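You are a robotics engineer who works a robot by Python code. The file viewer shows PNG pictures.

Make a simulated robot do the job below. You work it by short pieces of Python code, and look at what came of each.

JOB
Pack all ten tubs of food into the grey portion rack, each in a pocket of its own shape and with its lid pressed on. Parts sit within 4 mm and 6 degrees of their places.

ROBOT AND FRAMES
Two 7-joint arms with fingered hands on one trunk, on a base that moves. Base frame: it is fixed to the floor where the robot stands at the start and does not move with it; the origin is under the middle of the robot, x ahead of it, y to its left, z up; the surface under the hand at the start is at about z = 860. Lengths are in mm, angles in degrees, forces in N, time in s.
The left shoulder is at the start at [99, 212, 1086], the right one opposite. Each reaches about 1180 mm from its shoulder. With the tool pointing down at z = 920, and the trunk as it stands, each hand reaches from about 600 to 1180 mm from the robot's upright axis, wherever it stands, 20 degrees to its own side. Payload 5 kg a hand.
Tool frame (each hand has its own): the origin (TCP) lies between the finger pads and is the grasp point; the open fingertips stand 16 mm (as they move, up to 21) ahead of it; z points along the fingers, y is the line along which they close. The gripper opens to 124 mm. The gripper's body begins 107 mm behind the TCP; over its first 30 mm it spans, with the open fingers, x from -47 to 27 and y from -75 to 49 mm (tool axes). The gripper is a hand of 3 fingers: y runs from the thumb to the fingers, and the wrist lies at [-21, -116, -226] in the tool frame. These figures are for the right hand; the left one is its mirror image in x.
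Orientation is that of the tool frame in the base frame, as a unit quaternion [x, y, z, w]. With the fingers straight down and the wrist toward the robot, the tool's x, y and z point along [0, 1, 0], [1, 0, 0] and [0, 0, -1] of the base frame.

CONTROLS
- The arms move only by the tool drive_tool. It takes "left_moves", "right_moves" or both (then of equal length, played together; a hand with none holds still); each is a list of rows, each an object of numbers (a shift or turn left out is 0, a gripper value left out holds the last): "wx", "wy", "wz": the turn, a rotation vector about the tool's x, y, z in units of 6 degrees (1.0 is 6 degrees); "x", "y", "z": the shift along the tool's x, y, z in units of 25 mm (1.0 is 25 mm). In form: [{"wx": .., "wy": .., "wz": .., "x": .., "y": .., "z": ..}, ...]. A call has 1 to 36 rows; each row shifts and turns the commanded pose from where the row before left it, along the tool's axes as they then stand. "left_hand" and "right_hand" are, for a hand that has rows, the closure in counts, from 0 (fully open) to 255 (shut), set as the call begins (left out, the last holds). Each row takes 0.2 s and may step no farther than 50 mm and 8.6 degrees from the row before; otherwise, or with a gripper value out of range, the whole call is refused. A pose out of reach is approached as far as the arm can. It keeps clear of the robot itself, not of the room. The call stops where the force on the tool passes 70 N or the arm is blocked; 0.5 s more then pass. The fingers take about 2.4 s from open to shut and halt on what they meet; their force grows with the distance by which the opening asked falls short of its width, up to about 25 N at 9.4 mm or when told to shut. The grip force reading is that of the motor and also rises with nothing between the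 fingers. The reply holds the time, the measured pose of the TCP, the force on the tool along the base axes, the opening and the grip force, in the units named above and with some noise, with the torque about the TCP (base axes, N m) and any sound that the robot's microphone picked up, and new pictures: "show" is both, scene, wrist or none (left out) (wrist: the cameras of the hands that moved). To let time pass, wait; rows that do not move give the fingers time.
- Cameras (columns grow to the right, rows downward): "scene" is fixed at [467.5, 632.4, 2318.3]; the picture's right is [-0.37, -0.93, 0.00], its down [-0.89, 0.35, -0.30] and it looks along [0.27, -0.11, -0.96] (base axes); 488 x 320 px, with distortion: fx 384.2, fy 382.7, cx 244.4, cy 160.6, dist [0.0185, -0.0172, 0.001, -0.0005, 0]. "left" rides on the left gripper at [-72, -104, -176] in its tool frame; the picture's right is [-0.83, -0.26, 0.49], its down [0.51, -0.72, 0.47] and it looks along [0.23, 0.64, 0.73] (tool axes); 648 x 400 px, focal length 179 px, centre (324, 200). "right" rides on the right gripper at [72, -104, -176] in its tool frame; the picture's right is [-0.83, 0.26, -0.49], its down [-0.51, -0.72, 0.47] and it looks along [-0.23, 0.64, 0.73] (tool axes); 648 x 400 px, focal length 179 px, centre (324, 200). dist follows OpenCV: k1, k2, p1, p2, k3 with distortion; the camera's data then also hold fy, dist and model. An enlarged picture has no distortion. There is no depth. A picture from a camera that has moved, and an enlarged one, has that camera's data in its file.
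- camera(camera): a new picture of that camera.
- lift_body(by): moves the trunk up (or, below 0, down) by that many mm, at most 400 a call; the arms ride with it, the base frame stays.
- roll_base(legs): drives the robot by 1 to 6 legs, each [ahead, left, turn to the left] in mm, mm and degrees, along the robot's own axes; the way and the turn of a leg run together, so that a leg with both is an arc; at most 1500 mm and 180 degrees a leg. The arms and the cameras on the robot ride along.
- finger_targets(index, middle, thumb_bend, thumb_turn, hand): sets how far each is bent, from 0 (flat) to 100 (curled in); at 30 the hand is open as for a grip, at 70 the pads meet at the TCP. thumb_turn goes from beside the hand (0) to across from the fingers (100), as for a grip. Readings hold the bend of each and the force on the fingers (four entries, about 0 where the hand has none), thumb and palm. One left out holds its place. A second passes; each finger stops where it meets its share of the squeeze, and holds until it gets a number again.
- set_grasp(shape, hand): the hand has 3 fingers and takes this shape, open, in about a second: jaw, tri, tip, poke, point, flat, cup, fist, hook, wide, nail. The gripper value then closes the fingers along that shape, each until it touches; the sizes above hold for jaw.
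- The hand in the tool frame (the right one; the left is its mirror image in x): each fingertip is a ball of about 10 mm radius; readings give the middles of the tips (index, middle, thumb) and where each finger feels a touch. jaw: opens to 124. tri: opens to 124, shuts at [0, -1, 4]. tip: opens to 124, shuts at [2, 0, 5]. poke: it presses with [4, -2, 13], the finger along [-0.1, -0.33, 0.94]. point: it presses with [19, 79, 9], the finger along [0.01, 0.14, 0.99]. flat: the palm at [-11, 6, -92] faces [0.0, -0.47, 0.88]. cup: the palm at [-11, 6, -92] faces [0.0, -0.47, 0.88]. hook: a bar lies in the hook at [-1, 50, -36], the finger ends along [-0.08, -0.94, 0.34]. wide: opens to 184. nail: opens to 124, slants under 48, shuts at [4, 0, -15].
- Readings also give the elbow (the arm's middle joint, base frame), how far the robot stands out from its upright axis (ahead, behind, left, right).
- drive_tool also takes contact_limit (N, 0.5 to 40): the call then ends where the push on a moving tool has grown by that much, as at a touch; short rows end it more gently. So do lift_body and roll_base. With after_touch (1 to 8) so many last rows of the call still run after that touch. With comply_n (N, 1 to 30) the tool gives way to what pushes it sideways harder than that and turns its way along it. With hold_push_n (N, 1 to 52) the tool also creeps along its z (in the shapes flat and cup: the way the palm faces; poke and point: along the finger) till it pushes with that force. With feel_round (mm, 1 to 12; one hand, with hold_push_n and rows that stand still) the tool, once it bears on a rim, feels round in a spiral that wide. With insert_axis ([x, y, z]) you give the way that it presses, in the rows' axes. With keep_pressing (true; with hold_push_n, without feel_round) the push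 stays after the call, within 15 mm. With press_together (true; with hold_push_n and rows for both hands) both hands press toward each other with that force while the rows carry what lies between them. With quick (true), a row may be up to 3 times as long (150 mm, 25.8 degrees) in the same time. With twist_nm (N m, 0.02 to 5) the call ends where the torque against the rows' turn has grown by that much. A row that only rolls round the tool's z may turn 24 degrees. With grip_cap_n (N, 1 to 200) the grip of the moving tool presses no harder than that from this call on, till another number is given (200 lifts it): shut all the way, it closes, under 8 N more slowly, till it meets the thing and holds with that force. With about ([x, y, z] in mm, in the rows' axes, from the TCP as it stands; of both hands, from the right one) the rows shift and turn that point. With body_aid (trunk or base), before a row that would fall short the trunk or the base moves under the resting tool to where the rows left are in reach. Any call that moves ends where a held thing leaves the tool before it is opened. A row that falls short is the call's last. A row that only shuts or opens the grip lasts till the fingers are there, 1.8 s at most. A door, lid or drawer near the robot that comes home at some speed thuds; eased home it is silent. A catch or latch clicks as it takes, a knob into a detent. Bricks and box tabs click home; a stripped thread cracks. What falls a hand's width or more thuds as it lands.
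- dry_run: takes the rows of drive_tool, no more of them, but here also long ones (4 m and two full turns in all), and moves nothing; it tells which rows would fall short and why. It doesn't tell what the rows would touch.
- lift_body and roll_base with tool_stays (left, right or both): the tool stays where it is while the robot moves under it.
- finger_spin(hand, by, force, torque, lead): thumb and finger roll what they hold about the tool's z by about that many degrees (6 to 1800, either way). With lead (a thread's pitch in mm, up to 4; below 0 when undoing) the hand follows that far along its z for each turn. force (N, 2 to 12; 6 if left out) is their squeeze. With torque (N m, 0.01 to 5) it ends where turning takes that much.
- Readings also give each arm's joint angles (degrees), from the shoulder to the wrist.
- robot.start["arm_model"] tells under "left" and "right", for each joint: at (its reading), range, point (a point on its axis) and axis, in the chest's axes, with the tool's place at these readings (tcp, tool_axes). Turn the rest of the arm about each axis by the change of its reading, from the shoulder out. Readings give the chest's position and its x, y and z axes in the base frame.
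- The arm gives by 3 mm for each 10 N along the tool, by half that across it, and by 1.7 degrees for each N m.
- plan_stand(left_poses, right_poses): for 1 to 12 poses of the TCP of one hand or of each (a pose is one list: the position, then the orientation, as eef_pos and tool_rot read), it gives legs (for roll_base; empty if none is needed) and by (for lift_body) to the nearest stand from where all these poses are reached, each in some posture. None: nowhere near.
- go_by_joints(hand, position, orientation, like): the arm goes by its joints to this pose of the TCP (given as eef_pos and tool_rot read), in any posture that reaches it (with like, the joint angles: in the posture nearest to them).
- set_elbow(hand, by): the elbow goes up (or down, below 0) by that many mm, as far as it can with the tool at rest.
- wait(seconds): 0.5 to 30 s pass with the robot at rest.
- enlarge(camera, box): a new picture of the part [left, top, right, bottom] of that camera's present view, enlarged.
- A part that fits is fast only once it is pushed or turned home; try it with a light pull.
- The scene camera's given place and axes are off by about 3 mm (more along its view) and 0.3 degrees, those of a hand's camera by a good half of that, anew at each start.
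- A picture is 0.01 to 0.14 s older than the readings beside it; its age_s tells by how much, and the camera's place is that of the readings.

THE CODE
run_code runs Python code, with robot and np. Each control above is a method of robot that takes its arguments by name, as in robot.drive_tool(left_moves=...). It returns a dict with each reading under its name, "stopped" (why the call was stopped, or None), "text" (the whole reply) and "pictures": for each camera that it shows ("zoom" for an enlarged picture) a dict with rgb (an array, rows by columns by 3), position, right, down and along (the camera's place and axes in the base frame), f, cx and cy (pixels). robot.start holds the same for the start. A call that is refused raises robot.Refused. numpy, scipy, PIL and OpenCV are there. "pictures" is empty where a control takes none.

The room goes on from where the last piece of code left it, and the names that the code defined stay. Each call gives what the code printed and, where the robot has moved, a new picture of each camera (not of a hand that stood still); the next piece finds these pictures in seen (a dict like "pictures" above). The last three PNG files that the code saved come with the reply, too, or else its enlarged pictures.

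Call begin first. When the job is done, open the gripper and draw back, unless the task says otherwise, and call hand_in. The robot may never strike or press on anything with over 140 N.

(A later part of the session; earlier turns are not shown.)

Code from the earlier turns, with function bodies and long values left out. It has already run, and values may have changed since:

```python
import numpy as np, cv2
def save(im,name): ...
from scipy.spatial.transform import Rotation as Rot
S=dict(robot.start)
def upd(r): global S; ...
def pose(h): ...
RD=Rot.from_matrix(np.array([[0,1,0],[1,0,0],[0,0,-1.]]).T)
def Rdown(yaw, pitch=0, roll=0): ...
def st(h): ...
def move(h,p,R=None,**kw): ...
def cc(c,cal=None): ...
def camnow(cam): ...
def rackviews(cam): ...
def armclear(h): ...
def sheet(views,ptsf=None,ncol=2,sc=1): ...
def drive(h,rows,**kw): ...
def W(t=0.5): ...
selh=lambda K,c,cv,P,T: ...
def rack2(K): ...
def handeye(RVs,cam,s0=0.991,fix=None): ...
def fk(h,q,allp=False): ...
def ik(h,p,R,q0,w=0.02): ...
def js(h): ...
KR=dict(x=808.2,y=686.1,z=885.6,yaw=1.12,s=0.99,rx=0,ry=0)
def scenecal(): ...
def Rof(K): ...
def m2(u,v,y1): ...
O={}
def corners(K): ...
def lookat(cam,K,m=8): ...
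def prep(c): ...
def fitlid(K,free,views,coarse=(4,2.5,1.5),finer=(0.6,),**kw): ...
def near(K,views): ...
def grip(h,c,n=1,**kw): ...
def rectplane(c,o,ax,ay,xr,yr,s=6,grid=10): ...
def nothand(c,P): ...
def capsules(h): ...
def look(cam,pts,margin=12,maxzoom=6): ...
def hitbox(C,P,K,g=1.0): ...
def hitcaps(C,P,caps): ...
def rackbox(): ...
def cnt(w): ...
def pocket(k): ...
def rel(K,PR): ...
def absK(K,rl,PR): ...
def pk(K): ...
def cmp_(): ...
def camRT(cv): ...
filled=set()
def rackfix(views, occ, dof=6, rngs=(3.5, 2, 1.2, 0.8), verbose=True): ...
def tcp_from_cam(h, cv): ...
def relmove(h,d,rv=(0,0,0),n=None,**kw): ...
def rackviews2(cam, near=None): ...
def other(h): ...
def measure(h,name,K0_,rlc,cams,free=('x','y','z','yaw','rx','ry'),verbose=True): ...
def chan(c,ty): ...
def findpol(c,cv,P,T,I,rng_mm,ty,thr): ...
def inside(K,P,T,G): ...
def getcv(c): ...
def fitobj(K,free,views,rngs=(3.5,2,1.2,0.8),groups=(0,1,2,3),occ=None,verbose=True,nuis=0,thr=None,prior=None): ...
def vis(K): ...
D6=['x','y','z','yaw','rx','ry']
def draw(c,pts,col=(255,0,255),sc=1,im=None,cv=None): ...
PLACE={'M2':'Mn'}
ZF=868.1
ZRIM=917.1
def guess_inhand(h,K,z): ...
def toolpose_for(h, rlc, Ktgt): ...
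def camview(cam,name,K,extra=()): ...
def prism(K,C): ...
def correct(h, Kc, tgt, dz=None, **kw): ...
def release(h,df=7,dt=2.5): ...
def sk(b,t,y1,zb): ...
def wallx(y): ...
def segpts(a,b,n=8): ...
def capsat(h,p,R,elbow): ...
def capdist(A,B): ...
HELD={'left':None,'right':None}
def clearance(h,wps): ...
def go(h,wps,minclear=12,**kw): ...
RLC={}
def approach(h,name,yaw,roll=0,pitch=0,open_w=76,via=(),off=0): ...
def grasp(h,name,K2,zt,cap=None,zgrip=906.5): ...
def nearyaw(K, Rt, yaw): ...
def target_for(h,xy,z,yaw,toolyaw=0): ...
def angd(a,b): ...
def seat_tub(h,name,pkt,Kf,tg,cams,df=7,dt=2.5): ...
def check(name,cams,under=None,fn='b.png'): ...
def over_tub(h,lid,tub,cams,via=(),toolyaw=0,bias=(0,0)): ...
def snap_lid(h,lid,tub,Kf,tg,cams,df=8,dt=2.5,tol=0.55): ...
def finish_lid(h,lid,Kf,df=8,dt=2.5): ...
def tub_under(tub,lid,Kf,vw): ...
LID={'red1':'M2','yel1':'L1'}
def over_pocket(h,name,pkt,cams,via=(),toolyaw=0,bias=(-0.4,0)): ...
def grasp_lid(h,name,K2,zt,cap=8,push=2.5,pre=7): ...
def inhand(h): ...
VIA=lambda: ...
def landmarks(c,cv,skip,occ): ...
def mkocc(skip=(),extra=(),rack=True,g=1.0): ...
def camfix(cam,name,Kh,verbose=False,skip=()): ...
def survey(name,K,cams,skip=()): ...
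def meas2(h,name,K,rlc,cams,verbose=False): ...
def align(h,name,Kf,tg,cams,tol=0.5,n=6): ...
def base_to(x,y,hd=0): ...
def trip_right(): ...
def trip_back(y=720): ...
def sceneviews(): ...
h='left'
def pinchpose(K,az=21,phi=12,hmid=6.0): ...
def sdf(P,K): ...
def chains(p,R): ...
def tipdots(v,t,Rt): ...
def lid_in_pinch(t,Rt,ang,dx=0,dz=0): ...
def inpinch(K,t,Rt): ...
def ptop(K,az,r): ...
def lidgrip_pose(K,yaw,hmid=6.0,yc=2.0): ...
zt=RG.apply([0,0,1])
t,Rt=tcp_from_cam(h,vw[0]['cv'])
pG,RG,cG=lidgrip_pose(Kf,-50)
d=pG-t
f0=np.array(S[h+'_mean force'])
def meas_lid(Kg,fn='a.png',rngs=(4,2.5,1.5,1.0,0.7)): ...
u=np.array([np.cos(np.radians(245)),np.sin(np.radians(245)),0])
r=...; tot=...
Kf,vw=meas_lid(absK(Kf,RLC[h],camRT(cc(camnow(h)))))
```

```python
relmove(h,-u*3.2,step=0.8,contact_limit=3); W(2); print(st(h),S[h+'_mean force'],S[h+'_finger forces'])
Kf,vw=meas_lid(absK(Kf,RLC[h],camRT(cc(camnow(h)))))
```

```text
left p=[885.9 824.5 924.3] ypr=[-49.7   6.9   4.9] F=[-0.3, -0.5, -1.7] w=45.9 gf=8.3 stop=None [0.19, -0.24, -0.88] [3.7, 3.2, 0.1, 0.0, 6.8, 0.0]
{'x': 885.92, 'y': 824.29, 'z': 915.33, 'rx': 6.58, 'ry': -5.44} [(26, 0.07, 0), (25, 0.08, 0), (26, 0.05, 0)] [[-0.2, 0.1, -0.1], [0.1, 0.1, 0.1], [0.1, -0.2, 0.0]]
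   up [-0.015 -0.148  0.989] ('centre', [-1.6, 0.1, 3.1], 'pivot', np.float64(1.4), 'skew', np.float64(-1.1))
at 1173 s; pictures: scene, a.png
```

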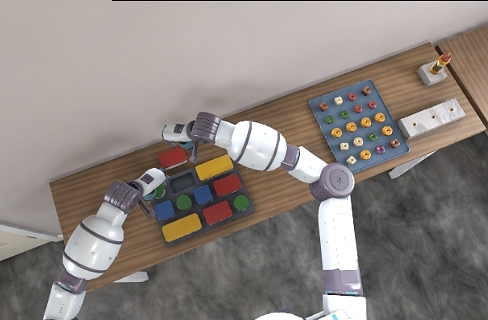

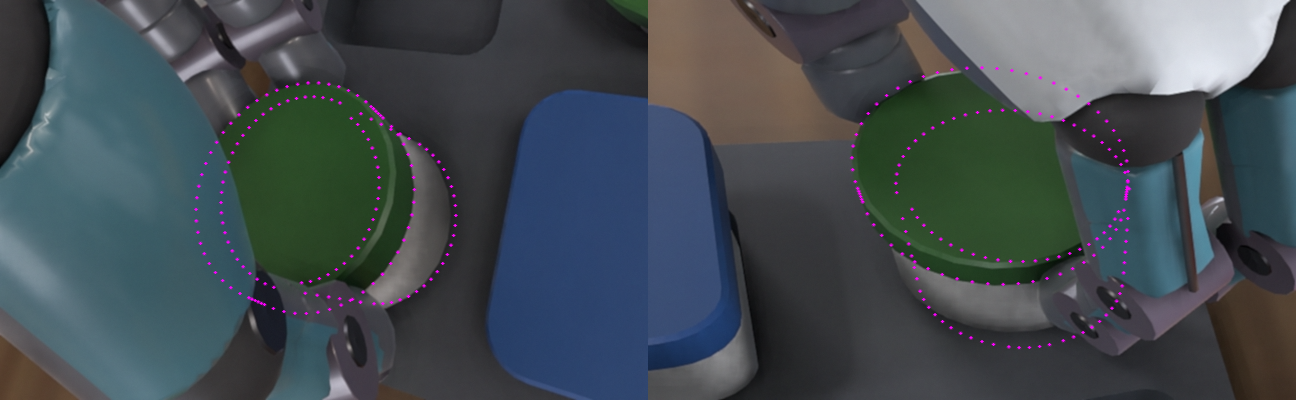

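```python
grip(h,255,1,grip_cap_n=11)
u=np.array([np.cos(np.radians(305)),np.sin(np.radians(305)),0]); relmove(h,[1.2,0.3,0]); tot=0
for i in range(7):
    r=relmove(h,u*1.4,step=0.5,contact_limit=3.5); W(0.8); tot+=1.4; F=np.array(S[h+'_mean force'])
    print(i,pose(h)[0],F,'lat',round(-F@u,2),S[h+'_finger forces'],S[h+'_grip_width'],r['stopped'] is not None)
    if r['stopped'] or -F@u>2.6: break
Kf,vw=meas_lid(absK(Kf,RLC[h],camRT(cc(camnow(h)))))
```

```text
0 [888.2 824.  925. ] [-0.11  0.24 -0.94] lat 0.26 [6.1, 4.9, 0.0, 0.0, 10.7, 0.1] 45.6 False
1 [888.5 823.  925.5] [ 0.18  0.37 -0.86] lat 0.2 [6.0, 4.9, 0.1, 0.0, 11.0, 0.1] 45.6 False
2 [890.9 820.1 925.4] [-0.12 -0.3  -0.01] lat -0.18 [6.2, 4.9, 0.0, 0.0, 11.1, 0.1] 45.5 False
3 [891.2 819.5 925.9] [-0.12 -0.15 -0.24] lat -0.05 [6.2, 4.9, 0.0, 0.1, 10.9, 0.0] 45.5 False
4 [891.  818.9 927.2] [-0.04 -0.17 -0.31] lat -0.12 [6.4, 5.3, 0.1, 0.0, 11.3, 0.0] 44.5 False
5 [892.8 816.9 926.8] [ 0.1  -0.11 -0.13] lat -0.15 [6.3, 5.1, 0.0, 0.0, 11.2, 0.0] 44.9 False
6 [894.6 816.8 926.7] [ 0.15  0.03 -0.05] lat -0.06 [6.3, 5.1, 0.1, 0.1, 11.2, 0.0] 44.9 False
{'x': 894.25, 'y': 816.71, 'z': 917.5, 'rx': 5.8, 'ry': -5.56} [(24, 0.05, 0), (24, 0.06, 1), (25, 0.1, 0)] [[-0.2, 0.0, -0.1], [-0.0, 0.1, 0.1], [0.2, -0.1, 0.0]]
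   up [-0.024 -0.138  0.99 ] ('centre', [-1.8, -0.0, 2.7], 'pivot', np.float64(1.5), 'skew', np.float64(-1.8))
at 1186 s; pictures: scene, left, a.png
```

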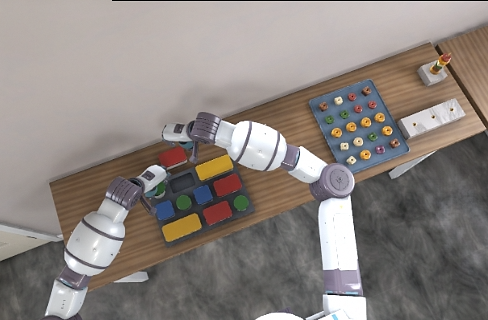

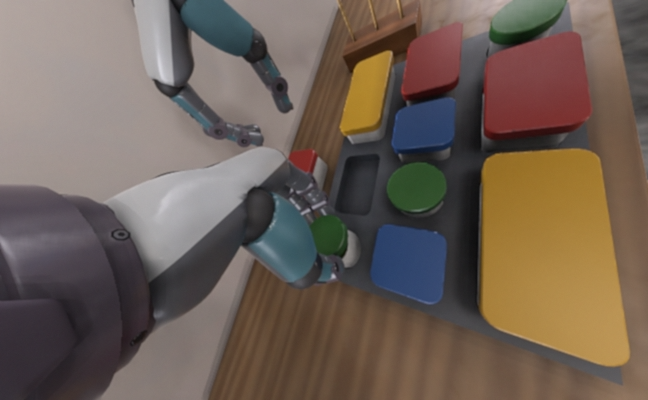

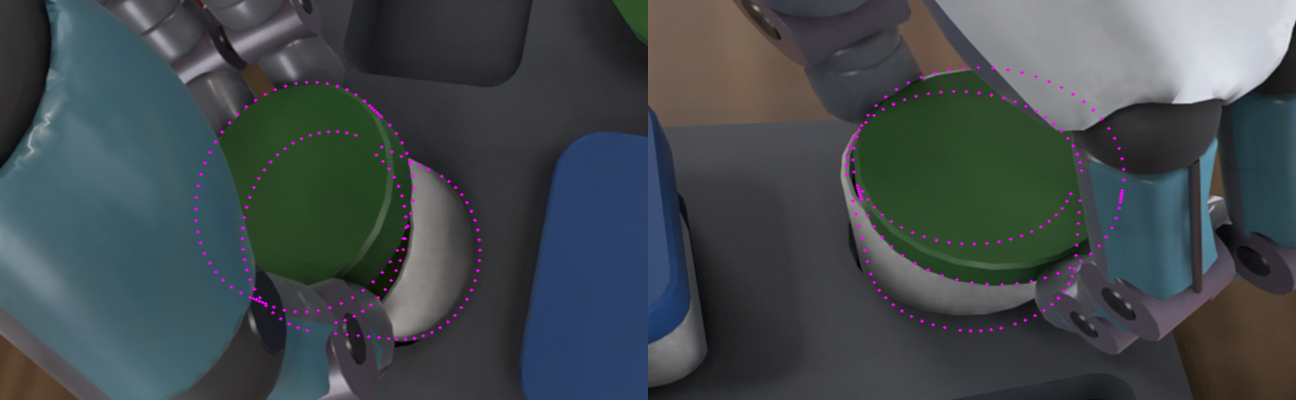

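```python
relmove(h,[0,0,14],step=4); HELD[h]=Kf; O['grn2']=dict(Kf,x=0,y=0,z=-500)
Kh=absK(Kf,RLC[h],camRT(cc(camnow(h))))
correct(h,Kh,dict(x=908,y=858,z=952,yaw=Kh['yaw']),step=12); print(st(h),S[h+'_fingertips'],S[h+'_finger forces'],S[h+'_mean force'])
Kh=absK(Kf,RLC[h],camRT(cc(camnow(h)))); vw=[]; T=O['R3']
for cam in('left','right'):
    vs,tf=camfix(cam,'R3',Kh,True,skip=['grn2']); z=lookat(cam,T); tf(z); vw.append(z)
vw.append(lookat('scene',T,15))
oc=mkocc(['R3','grn2'],[Kh],g=1)
T2=fitobj(T,['x','y'],vw,occ=oc,groups=(0,2,3),nuis=0.7,rngs=(4,2,1.2,0.8))
T3=fitobj(T2,['x','y','z','rx','ry'],vw,occ=oc,groups=(0,2,3),nuis=0.7,rngs=(1.5,1.2,0.8))
rim=np.array([T3['x'],T3['y'],T3['z']])+Rof(T3).apply([0,0,49]); print('rim',rim,'pocket',pocket('Rf'))
save(sheet(vw,vis(T3),2,1),'a.png')
```

```text
left p=[910.4 860.2 962.5] ypr=[-50.5   2.5  -1.6] F=[0.4, -0.2, -0.7] w=44.8 gf=10.8 stop=None [[-13.0, 32.5, 5.1], [12.2, 31.0, 5.3], [0.0, -34.2, 3.4]] [5.8, 5.3, 0.0, 0.0, 10.8, 0.1] [0.41, -0.11, -0.27]
  camfix left [ 1.27 -0.34  0.92  0.04  0.19 -0.12] 947 0.101
  camfix right [ 1.39 -0.76 -1.53  0.11  0.26  0.01] 603 0.098
{'x': 888.17, 'y': 822.44} [(52, 0.1, 0), (61, 0.14, 0), (60, 0.06, 0)] [[-0.2, -0.3, 0.4], [-0.1, 0.3, 0.8], [0.3, 0.0, 0.0]]
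{'x': 888.01, 'y': 822.28, 'z': 866.57, 'rx': 0.39, 'ry': 0.42} [(52, 0.07, 0), (61, 0.08, 0), (62, 0.08, 0)] [[-0.2, 0.0, -0.1], [0.0, -0.0, 0.2], [0.2, -0.0, -0.1]]
rim [888.3984484  822.57066937 915.57240332] pocket [887.39327001 823.6204171 ]
at 1189 s; pictures: scene, left, a.png
```

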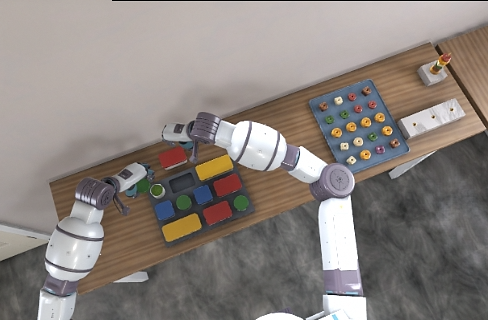

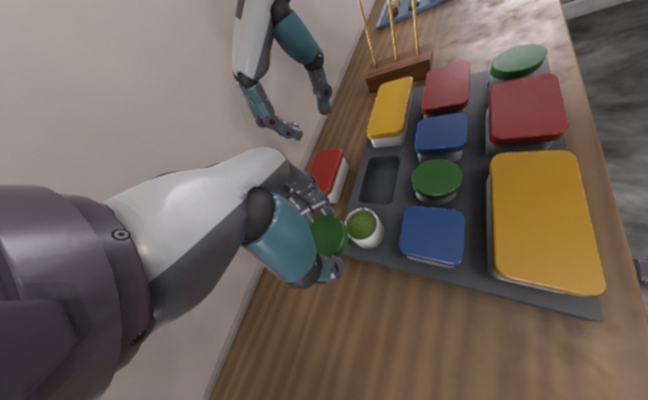

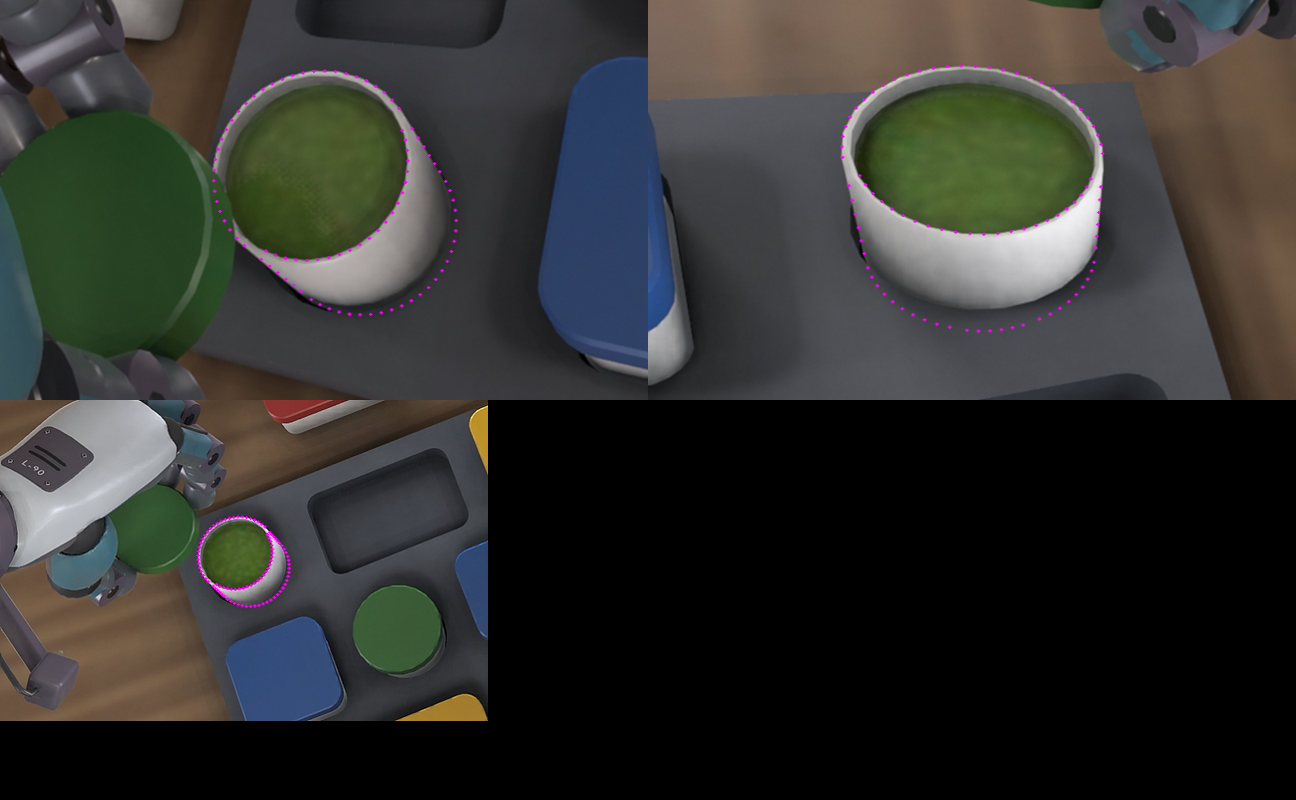

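```python
O['R3']=dict(T2,x=888.35,y=822.55)
Kh=absK(Kf,RLC[h],camRT(vw[0]['cv']))
tg=dict(x=888.4,y=822.6,z=ZRIM+3,yaw=Kh['yaw'])
correct(h,Kh,dict(tg,z=932),step=12)
Kf,vw,RLC[h]=meas2(h,'grn2',Kf,RLC[h],['left','right'])
correct(h,Kf,dict(tg,yaw=Kf['yaw']),step=4,contact_limit=2)
Kf,vw,RLC[h]=meas2(h,'grn2',Kf,RLC[h],['left','right'])
Kf=align(h,'grn2',Kf,tg,['left','right'],tol=0.35)
Kf,vw=meas_lid(Kf,'b.png',rngs=(2,1.2,0.8))
r=relmove(h,[0,0,912.0-Kf['z']],step=0.8,contact_limit=2); W(); print(st(h),S[h+'_mean force'],S[h+'_finger forces'])
Kf,vw=meas_lid(absK(Kf,RLC[h],camRT(cc(camnow(h)))))
```

```text
{'x': 888.69, 'y': 822.06, 'z': 931.83, 'rx': 0.71, 'ry': 0.71} [(26, 0.06, 0), (34, 0.05, 0), (20, 0.1, 0)] [[-0.2, 0.1, -0.1], [0.0, 0.1, 0.1], [0.1, -0.1, 0.0]]
{'x': 887.87, 'y': 822.01, 'z': 920.55, 'rx': -0.19, 'ry': 0.98} [(24, 0.06, 0), (33, 0.06, 0), (19, 0.03, 0)] [[-0.2, 0.1, -0.1], [0.0, 0.1, 0.1], [0.1, -0.1, 0.0]]
{'x': 889.24, 'y': 823.26, 'z': 920.51, 'rx': -0.09, 'ry': -0.09} [(24, 0.06, 0), (32, 0.06, 0), (19, 0.03, 0)] [[-0.2, 0.1, -0.1], [0.0, 0.1, 0.1], [0.1, -0.2, 0.0]]
{'x': 888.92, 'y': 822.2, 'z': 920.58, 'rx': -0.33, 'ry': -0.32} [(24, 0.06, 0), (30, 0.07, 0), (19, 0.04, 0)] [[-0.2, 0.0, -0.1], [0.1, 0.1, 0.1], [0.1, -0.1, 0.0]]
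{'x': 888.37, 'y': 823.53, 'z': 920.46, 'rx': -0.44, 'ry': -0.42} [(24, 0.06, 0), (32, 0.07, 0), (20, 0.08, 0)] [[-0.2, 0.0, -0.1], [0.1, 0.1, 0.1], [0.1, -0.1, 0.0]]
{'x': 887.95, 'y': 822.57, 'z': 920.41, 'rx': -0.29, 'ry': -0.32} [(25, 0.07, 0), (32, 0.07, 0), (20, 0.05, 0)] [[-0.2, 0.1, -0.1], [0.1, 0.1, 0.1], [0.1, -0.2, 0.0]]
aligned 0.45 0.0 0.32 (array([-1.6,  0.2,  9.1]), array([-0.2,  1.2]))
{'x': 887.98, 'y': 822.53, 'z': 920.48, 'rx': -0.54, 'ry': -0.38} [(24, 0.07, 0), (32, 0.07, 0), (20, 0.07, 0)] [[-0.2, 0.1, -0.1], [0.0, 0.1, 0.1], [0.2, -0.2, 0.0]]
   up [-0.011  0.004  1.   ] ('centre', [-1.6, 0.1, 3.0], 'pivot', np.float64(-0.1), 'skew', np.float64(-1.4))
left p=[888.5 824.2 919.7] ypr=[-50.4   0.8   0.5] F=[0.3, -0.3, -0.8] w=44.9 gf=11.0 stop=None [-0.15, 0.0, 0.28] [5.5, 5.1, 0.0, 0.1, 10.8, 0.0]
{'x': 888.01, 'y': 822.48, 'z': 911.37, 'rx': -0.49, 'ry': -0.79} [(24, 0.06, 0), (28, 0.08, 0), (19, 0.04, 0)] [[-0.2, 0.0, -0.1], [0.1, 0.1, 0.1], [0.1, -0.1, 0.0]]
   up [-0.016 -0.001  1.   ] ('centre', [-1.6, 0.1, 2.9], 'pivot', np.float64(0.3), 'skew', np.float64(-1.4))
at 1199 s; pictures: scene, left, b.png, a.png
```

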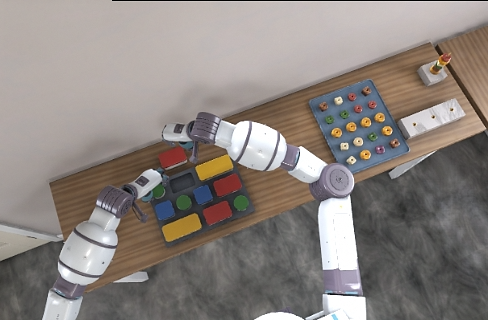

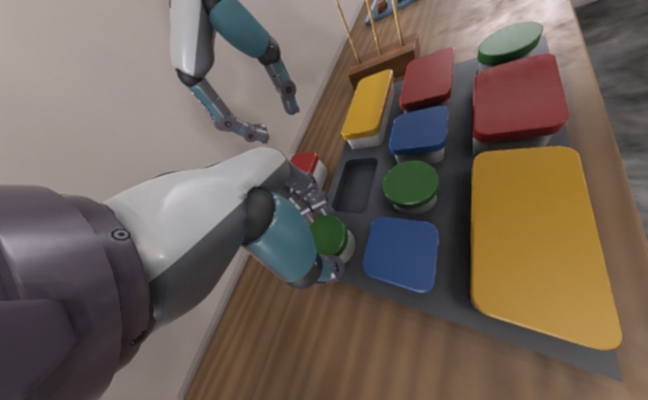

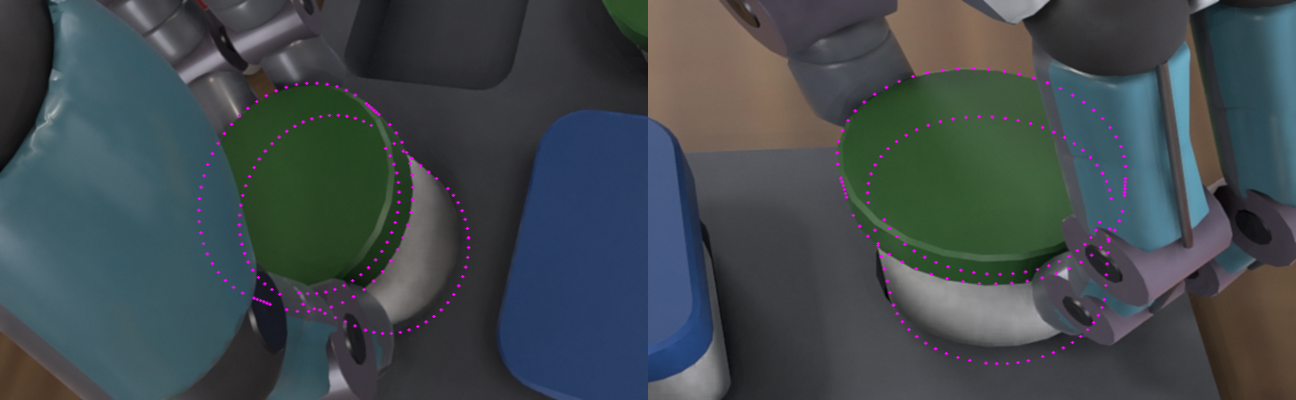

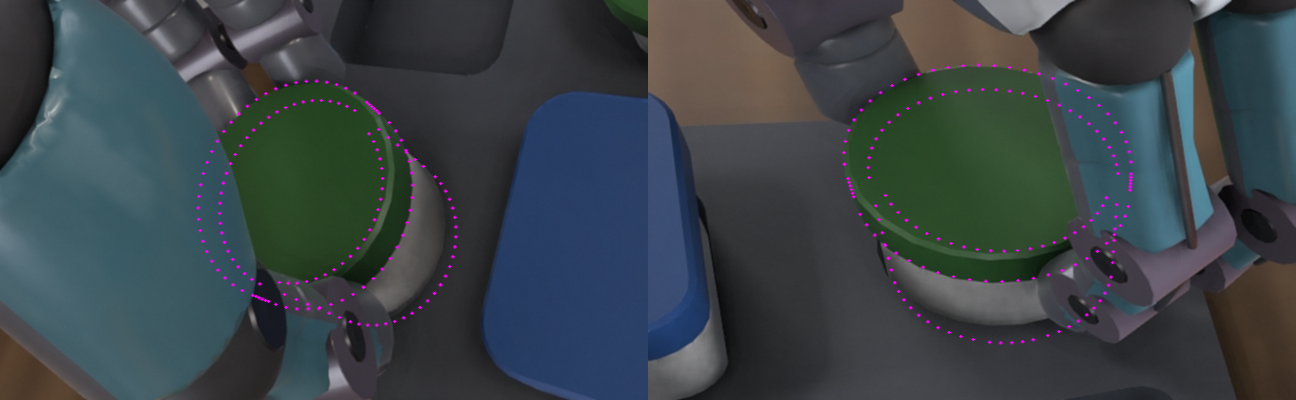

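```python
r=relmove(h,[0,0,-8],step=0.8,contact_limit=5); tx=r['text']; W(); print(st(h),S[h+'_mean force'],S[h+'_finger forces'],'snap' in tx+S['text'])
Kf,vw=meas_lid(absK(Kf,RLC[h],camRT(cc(camnow(h)))))
```

```text
>> heard: snap | stopped in row 10 (left hand): the force on the tool changed by as much as was asked; the commanded pose now lies on the row's line, as far along as the tool got
left p=[888.8 823.4 916.4] ypr=[-50.4   0.8   0.5] F=[0.1, 0.2, 2.1] w=44.8 gf=10.9 stop=None [0.05, -0.1, 1.43] [5.6, 5.1, 0.0, 0.0, 10.7, 0.1] True
{'x': 887.9, 'y': 822.42, 'z': 907.94, 'rx': -0.91, 'ry': 0.38} [(24, 0.06, 0), (28, 0.07, 0), (20, 0.04, 0)] [[-0.2, 0.1, -0.1], [0.1, 0.1, 0.1], [0.1, -0.3, 0.0]]
   up [-0.004  0.017  1.   ] ('centre', [-1.3, 0.0, 2.7], 'pivot', np.float64(-0.9), 'skew', np.float64(-1.8))
at 1202 s; pictures: scene, left, a.png
```

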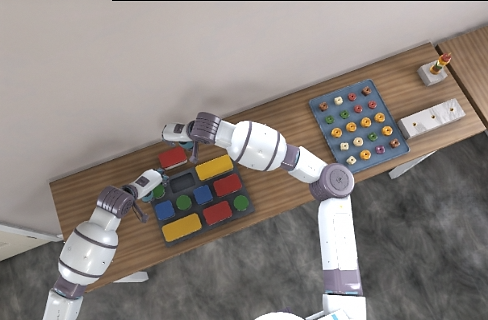

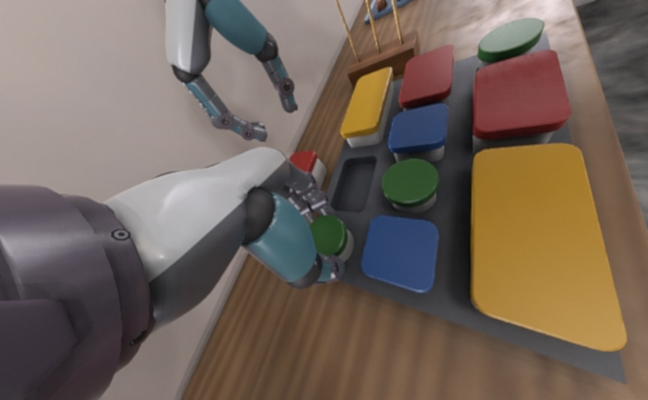

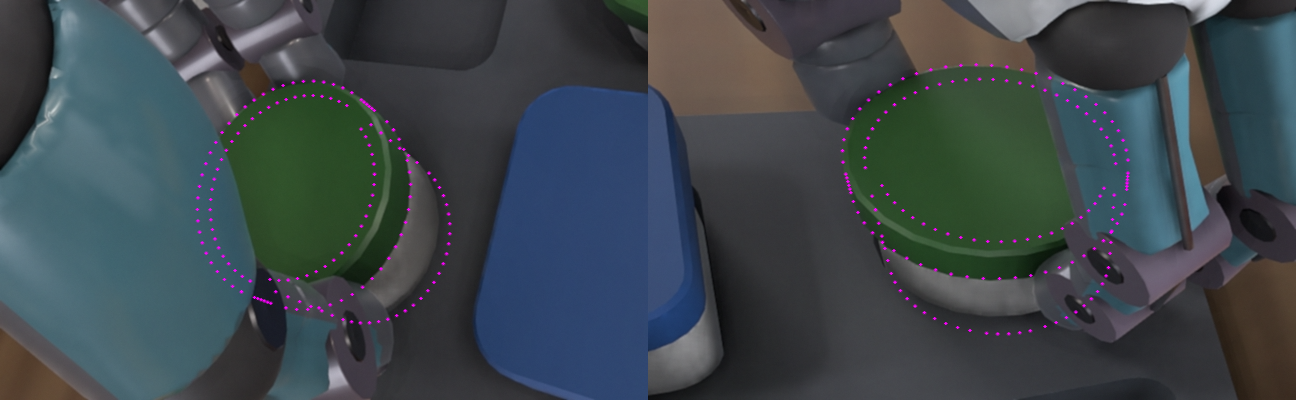

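```python
grip(h,cnt(64),1); W(); HELD[h]=None; print(st(h),S[h+'_fingertips'],S[h+'_finger forces'])
relmove(h,[0,0,35],step=6); O['grn2']=dict(Kf); LID['grn2']='R3'
go(h,[([885,880,1000],None),([880,990,1000],Rdown(-55,-20))]); upd(robot.set_grasp(shape='jaw',hand=h)); grip(h,cnt(60)); W(); js(h)
check('grn2',['left','right','scene'],'R3'); O['R3'].update(x=O['grn2']['x'],y=O['grn2']['y'])
h='right'; K=O['red2']
grip(h,cnt(74))
go(h,[([K['x'],K['y']-2,985],Rdown(K['yaw'])),([K['x'],K['y']-2,942],None)],step=15); W(); print(st(h))
vw=survey('red2',K,['right','left','scene'])
K2=fitobj(K,D6,vw,occ=mkocc(['red2','M1']),groups=(0,1,3),nuis=0.7); t,Rt=tcp_from_cam(h,vw[0]['cv']); print(t,(Rt*RD.inv()).as_euler('ZYX',degrees=True))
save(sheet(vw,vis(K2),3,0.7),'a.png')
```

```text
left p=[888.4 823.4 915.5] ypr=[-50.4   0.8   0.5] F=[-0.6, -0.3, 0.1] w=62.0 gf=0.0 stop=None [[-13.4, 41.1, 5.3], [13.0, 41.4, 5.1], [-0.2, -43.2, 4.3]] [0.0, 0.0, 0.0, 0.1, 0.0, 0.0]
  clear {'skew': 355, 'wall': 141, 'other': 95, 'elbowz': 1063}
left p=[ 879.7  991.9 1002.3] ypr=[-54.8 -20.    0.1] F=[0.5, 0.1, -0.1] w=59.1 gf=0.1 stop=None [113.2, 70.4, -63.3, 95.8, 118.3, -56.3, -36.7] [384.2, 1297.0, 1064.7]
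{'x': 887.9, 'y': 822.66, 'z': 907.39, 'rx': 0.18, 'ry': 0.52} [(67, 0.05, 0), (68, 0.08, 0), (68, 0.06, 0)] [[-0.2, -0.0, -0.3], [0.2, -0.1, 0.3], [0.0, 0.1, 0.1]]
grn2 in Rf off [ 0.5  -0.96] top 919.44
  clear {'skew': 72, 'wall': 20, 'other': 131, 'elbowz': 1098}
right p=[992.7 727.1 942.9] ypr=[0.8 0.3 0. ] F=[0.0, -0.1, -0.1] w=70.7 gf=0.0 stop=None
{'x': 994.12, 'y': 727.93, 'z': 898.2, 'yaw': 0.97, 'rx': 0.04, 'ry': 0.94} [(37, 0.04, 0), (60, 0.04, 1)] [[0.1, -0.2, 0.2], [-0.1, 0.2, -0.2], [0.0, 0.0, 0.0]]
[992.15100831 726.38896391 941.84862831] [ 0.56442966  0.34553002 -0.07670811]
at 1216 s; pictures: scene, right, left, b.png, a.png
```

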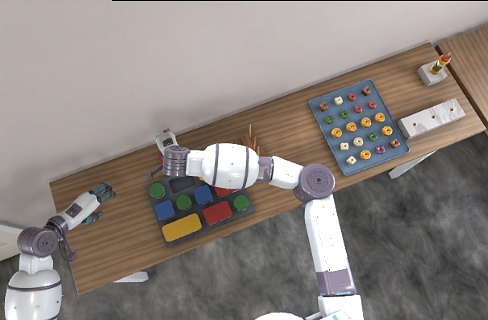

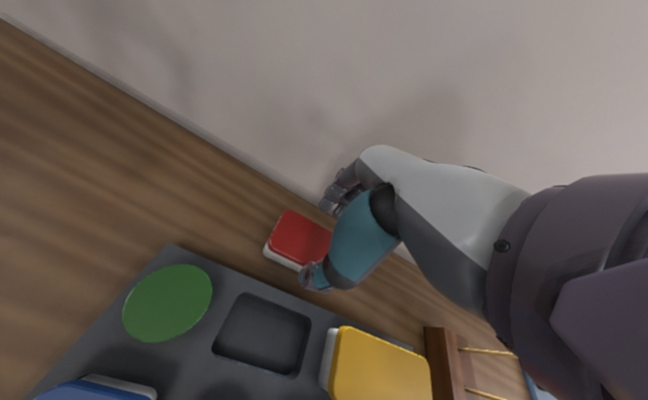

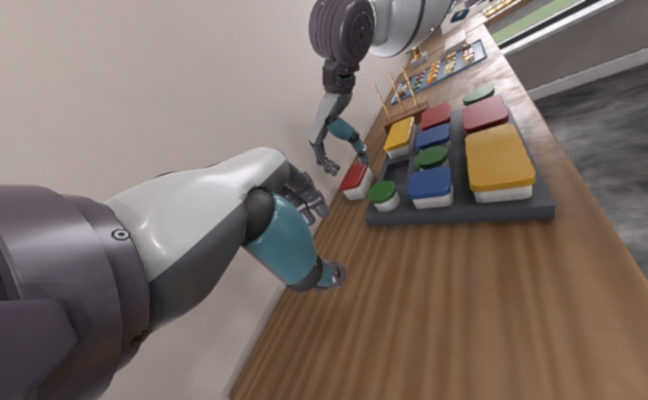

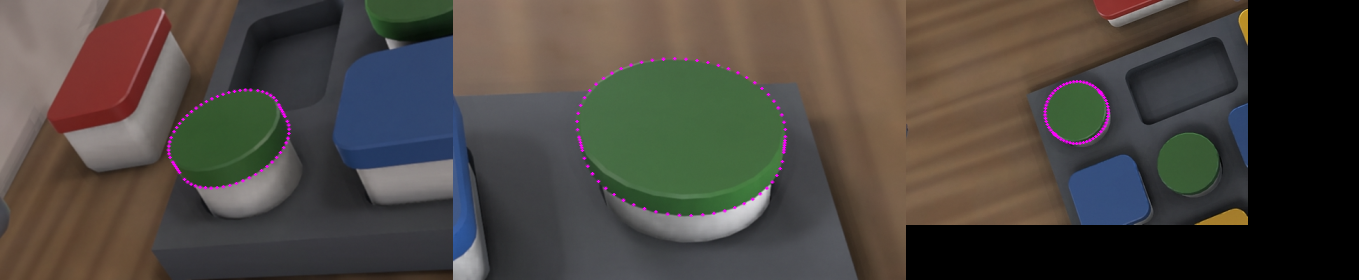

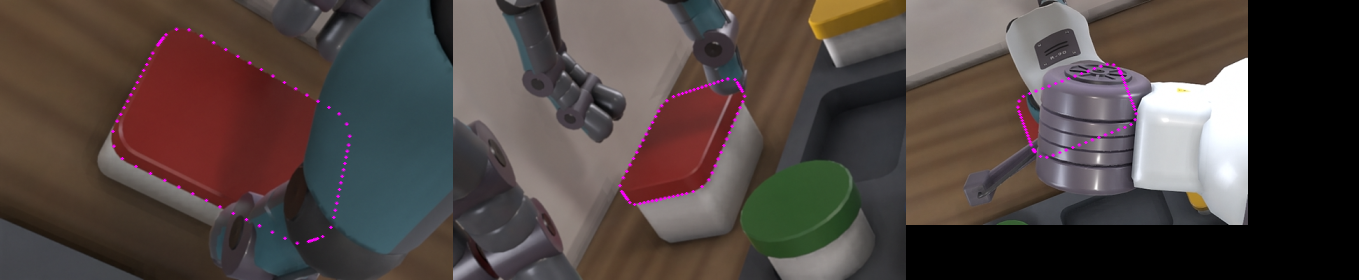

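```python
relmove(h,[K2['x']+1.5-t[0],K2['y']-4-t[1],0],[0,0,0.4])
r=relmove(h,[0,0,907.0-t[2]],step=4,contact_limit=2.5); assert not r['stopped']
grip(h,255,1,grip_cap_n=13); W(); print(st(h),S[h+'_fingertips'],S[h+'_finger forces'],S[h+'_mean force'])
vw=survey('red2',K2,['right','left']); Ka=fitobj(K2,D6,vw,occ=mkocc(['red2','M1']),groups=(0,1,3),nuis=0.7,rngs=(4,2.5,1.2,0.8))
RLC[h]=rel(Ka,camRT(vw[0]['cv'])); HELD[h]=Ka
O['red2']=dict(O['red2'],x=0,y=0,z=-500); O['M1']=dict(O['M1'],x=0,y=0,z=-500)
r=relmove(h,[0,0,10],step=3); W(); print(st(h),S[h+'_finger forces'],S[h+'_mean force'])
assert S[h+'_mean force'][2]<-1.3
relmove(h,[0,0,28],step=7)
tg,p,R=target_for(h,pocket('Mf'),KR['z']+8+40,KR['yaw'],0); print(tg,p)
r=move(h,p+[0,0,3],R,step=12,contact_limit=6); assert not r['stopped']
r=move(h,p,R,step=3,contact_limit=3); W(); js(h)
Kf,vw,RLC[h]=meas2(h,'red2',Ka,RLC[h],['right','left'])
Kf=fitobj(Kf,D6,vw,occ=mkocc(['red2','M1'],g=0.3),groups=(0,1,3),nuis=0.7,rngs=(2,1.2,0.8)); RLC[h]=rel(Kf,camRT(vw[0]['cv']))
def tubof(K): 
    b=np.array([K['x'],K['y'],K['z']])-Rof(K).apply([0,0,40]); return dict(O['M1'],x=b[0],y=b[1],z=b[2],yaw=K['yaw'],rx=K['rx'],ry=K['ry'])
print('foot',pk(tubof(Kf)),pocket('Mf'))
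save(sheet(vw[:2],lambda c:np.vstack([vis(Kf)(c),vis(tubof(Kf))(c)]),2,1),'a.png')
```

```text
right p=[996.  724.3 907.2] ypr=[1.3 0.2 0. ] F=[0.2, -0.4, -0.1] w=52.4 gf=12.7 stop=None [[7.7, 33.7, 5.3], [-15.9, 35.4, 5.1], [0.5, -40.9, 3.7]] [8.2, 4.8, 0.0, 0.0, 12.8, 0.0] [-0.06, -0.25, 0.35]
{'x': 993.87, 'y': 728.46, 'z': 898.4, 'yaw': 0.52, 'rx': 0.1, 'ry': 0.72} [(32, 0.03, 0), (47, 0.06, 0)] [[0.1, -0.2, 0.1], [-0.1, 0.2, -0.1]]
right p=[997.3 724.4 918. ] ypr=[1.3 0.3 0. ] F=[-0.6, -0.2, -2.4] w=52.1 gf=13.5 stop=None [7.8, 4.8, 0.0, 0.0, 12.5, 0.0] [0.16, -0.24, -2.46]
{'x': 889.2277050255384, 'y': 728.664133103226, 'z': 933.6, 'yaw': 1.12} [890.66327452 724.35092584 942.25028225]
right p=[891.1 723.9 940.6] ypr=[ 1.8 -0.2 -0.1] F=[0.4, 0.3, -2.7] w=52.0 gf=12.7 stop=None [126.7, 22.9, -81.6, 101.2, 56.2, -88.8, 74.2] [655.9, 278.8, 1101.8]
{'x': 888.72, 'y': 728.83, 'z': 932.03, 'yaw': 1.41, 'rx': -1.46, 'ry': 0.34} [(32, 0.06, 0), (51, 0.03, 0), (7, 0.04, 0)] [[-0.1, 0.0, 0.1], [-0.1, 0.1, -0.2], [0.2, -0.1, 0.1]]
{'x': 888.72, 'y': 728.82, 'z': 931.99, 'yaw': 1.41, 'rx': -1.47, 'ry': 0.33} [(32, 0.06, 0), (51, 0.03, 0), (7, 0.04, 0)] [[-0.1, -0.0, 0.1], [-0.2, 0.1, -0.2], [0.3, -0.1, 0.1]]
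foot {'x': 888.52, 'y': 727.79, 'z': 892.0, 'yaw': 1.41, 'rx': -1.47, 'ry': 0.33} [889.22770503 728.6641331 ]
at 1229 s; pictures: scene, right, a.png
```

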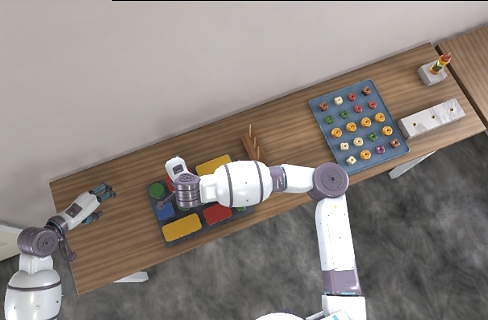

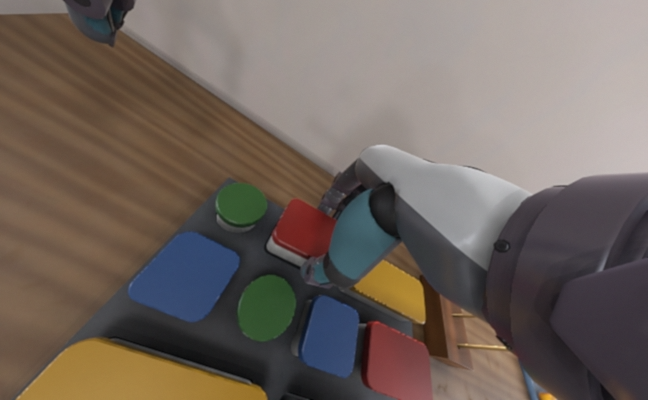

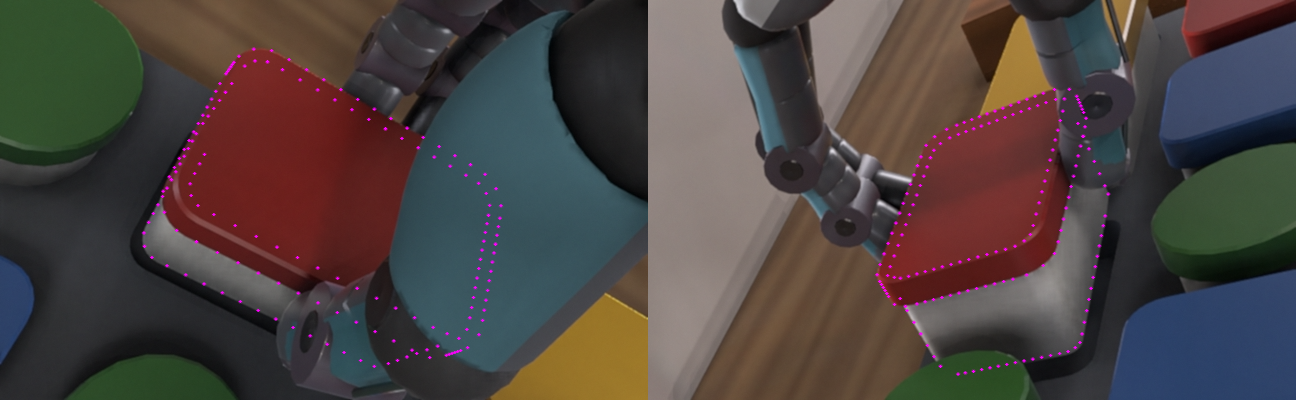

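```python
tg=dict(tg,z=930); Kf=align(h,'red2',Kf,dict(tg,x=tg['x']+0.2),['right','left'],tol=0.6)
z0=pose(h)[0][2]; need=Kf['z']-907.6
r=relmove(h,[0,0,-need-5],step=2,contact_limit=4); W(); got=z0-pose(h)[0][2]; print('down',round(got,1),'of',round(need,1),st(h),S[h+'_mean force'])
Kf,vw,RLC[h]=meas2(h,'red2',Kf,RLC[h],['right','left'])
save(sheet(vw[:2],vis(Kf),2,1),'a.png')
```

```text
{'x': 889.43, 'y': 728.66, 'z': 930.09, 'yaw': 1.42, 'rx': -0.15, 'ry': -0.21} [(32, 0.06, 0), (51, 0.04, 0), (11, 0.04, 0)] [[-0.1, 0.1, 0.1], [-0.1, 0.1, -0.1], [0.2, -0.2, 0.0]]
aligned 0.01 0.26 0.21 (array([ 4.3, -2. ,  8.4]), array([-1.4, -0.5]))
  >> stopped in row 14 (right hand): the force on the tool changed by as much as was asked; the commanded pose now lies on the row's line, as far along as the tool got
down 24.8 of 22.5 right p=[892.  725.6 915.1] ypr=[ 1.9 -0.7  1.2] F=[-0.6, 0.2, -1.3] w=51.9 gf=13.0 stop=None [-0.09, 0.0, -1.23]
{'x': 889.62, 'y': 729.12, 'z': 907.34, 'yaw': 1.75, 'rx': -0.11, 'ry': 0.42} [(32, 0.14, 2), (50, 0.05, 3), (11, 0.02, 0)] [[-0.1, 0.2, -0.1], [-0.1, -0.0, 0.0], [0.2, -0.2, 0.0]]
at 1234 s; pictures: scene, right, a.png
```

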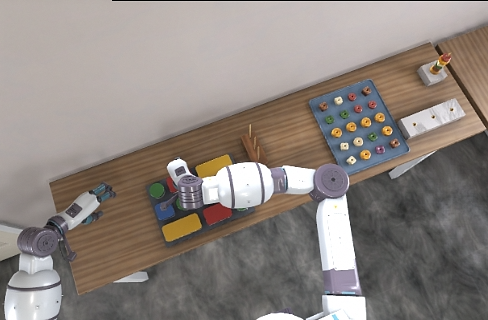

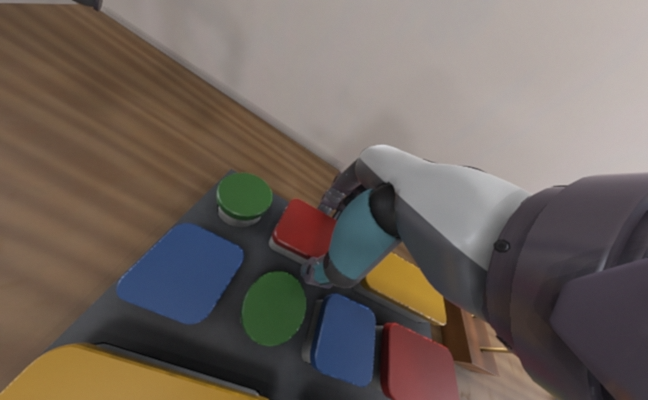

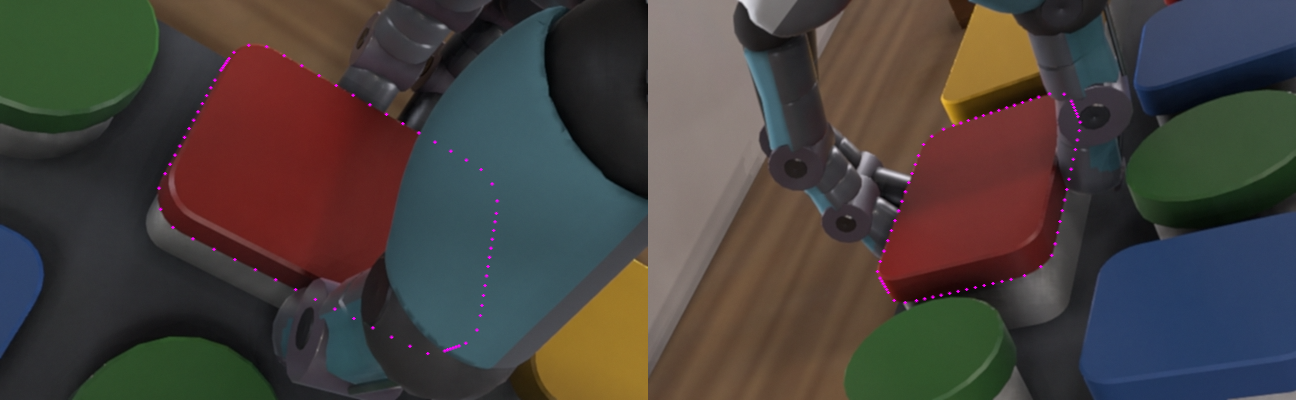

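```python
for i in range(3):
    if S[h+'_mean force'][2]>-0.4: break
    relmove(h,[0,0,-0.7]); W(); print(S[h+'_mean force'])
release(h,7,3); HELD[h]=None
r=relmove(h,[0,0,32],step=5,contact_limit=3); W(); print(st(h),S[h+'_finger forces'],S[h+'_mean force'])
assert not r['stopped']
O['red2']=dict(Kf); O['M1']=dict(tubof(Kf),z=ZF); LID['red2']='M1'; PLACE['M1']='Mf'; filled.add('Mf')
go(h,[([880,715,1010],None),([760,560,1040],Rdown(35,-15))]); W(); js(h)
check('red2',['right','left','scene'],'M1')
z=look('scene',[[KR['x']+a,KR['y']+b,900] for a in(-140,140) for b in(-200,200)],8); save(cv2.resize(z['rgb'],None,fx=2,fy=2,interpolation=cv2.INTER_CUBIC),'a.png')
```

```text
[0.24, 0.07, -0.46]
[0.92, 0.21, 1.53]
rel 74.5 [[7.8, 45.1, 5.3], [-14.6, 45.3, 4.6], [-1.9, -42.9, 3.8]] [0.0, 0.0, 0.0, 0.0, 0.0, 0.0] [-0.7, 0.2, 0.4]
right p=[892.2 724.4 945.9] ypr=[ 1.9 -0.7  1.2] F=[0.0, -0.5, -0.8] w=74.5 gf=0.2 stop=None [0.0, 0.0, 0.0, 0.0, 0.1, 0.0] [0.19, 0.31, -0.26]
  clear {'skew': 129, 'wall': 128, 'other': 182, 'elbowz': 1096}
right p=[ 759.5  561.2 1041. ] ypr=[ 34.7 -15.2  -0.1] F=[0.3, 0.1, 0.3] w=74.4 gf=0.0 stop=None [124.9, 57.0, -67.7, 129.9, 69.8, -66.3, 42.4] [484.3, 49.1, 1093.3]
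{'x': 889.96, 'y': 729.7, 'z': 906.94, 'yaw': 1.79, 'rx': -0.09, 'ry': 0.61} [(72, 0.04, 0), (64, 0.06, 2), (72, 0.16, 9)] [[-0.3, -0.3, -0.1], [0.1, 0.4, -0.3], [0.2, -0.0, 0.4]]
red2 in Mf off [0.74 1.03] top 918.99
at 1243 s; pictures: scene, right, b.png, a.png
```

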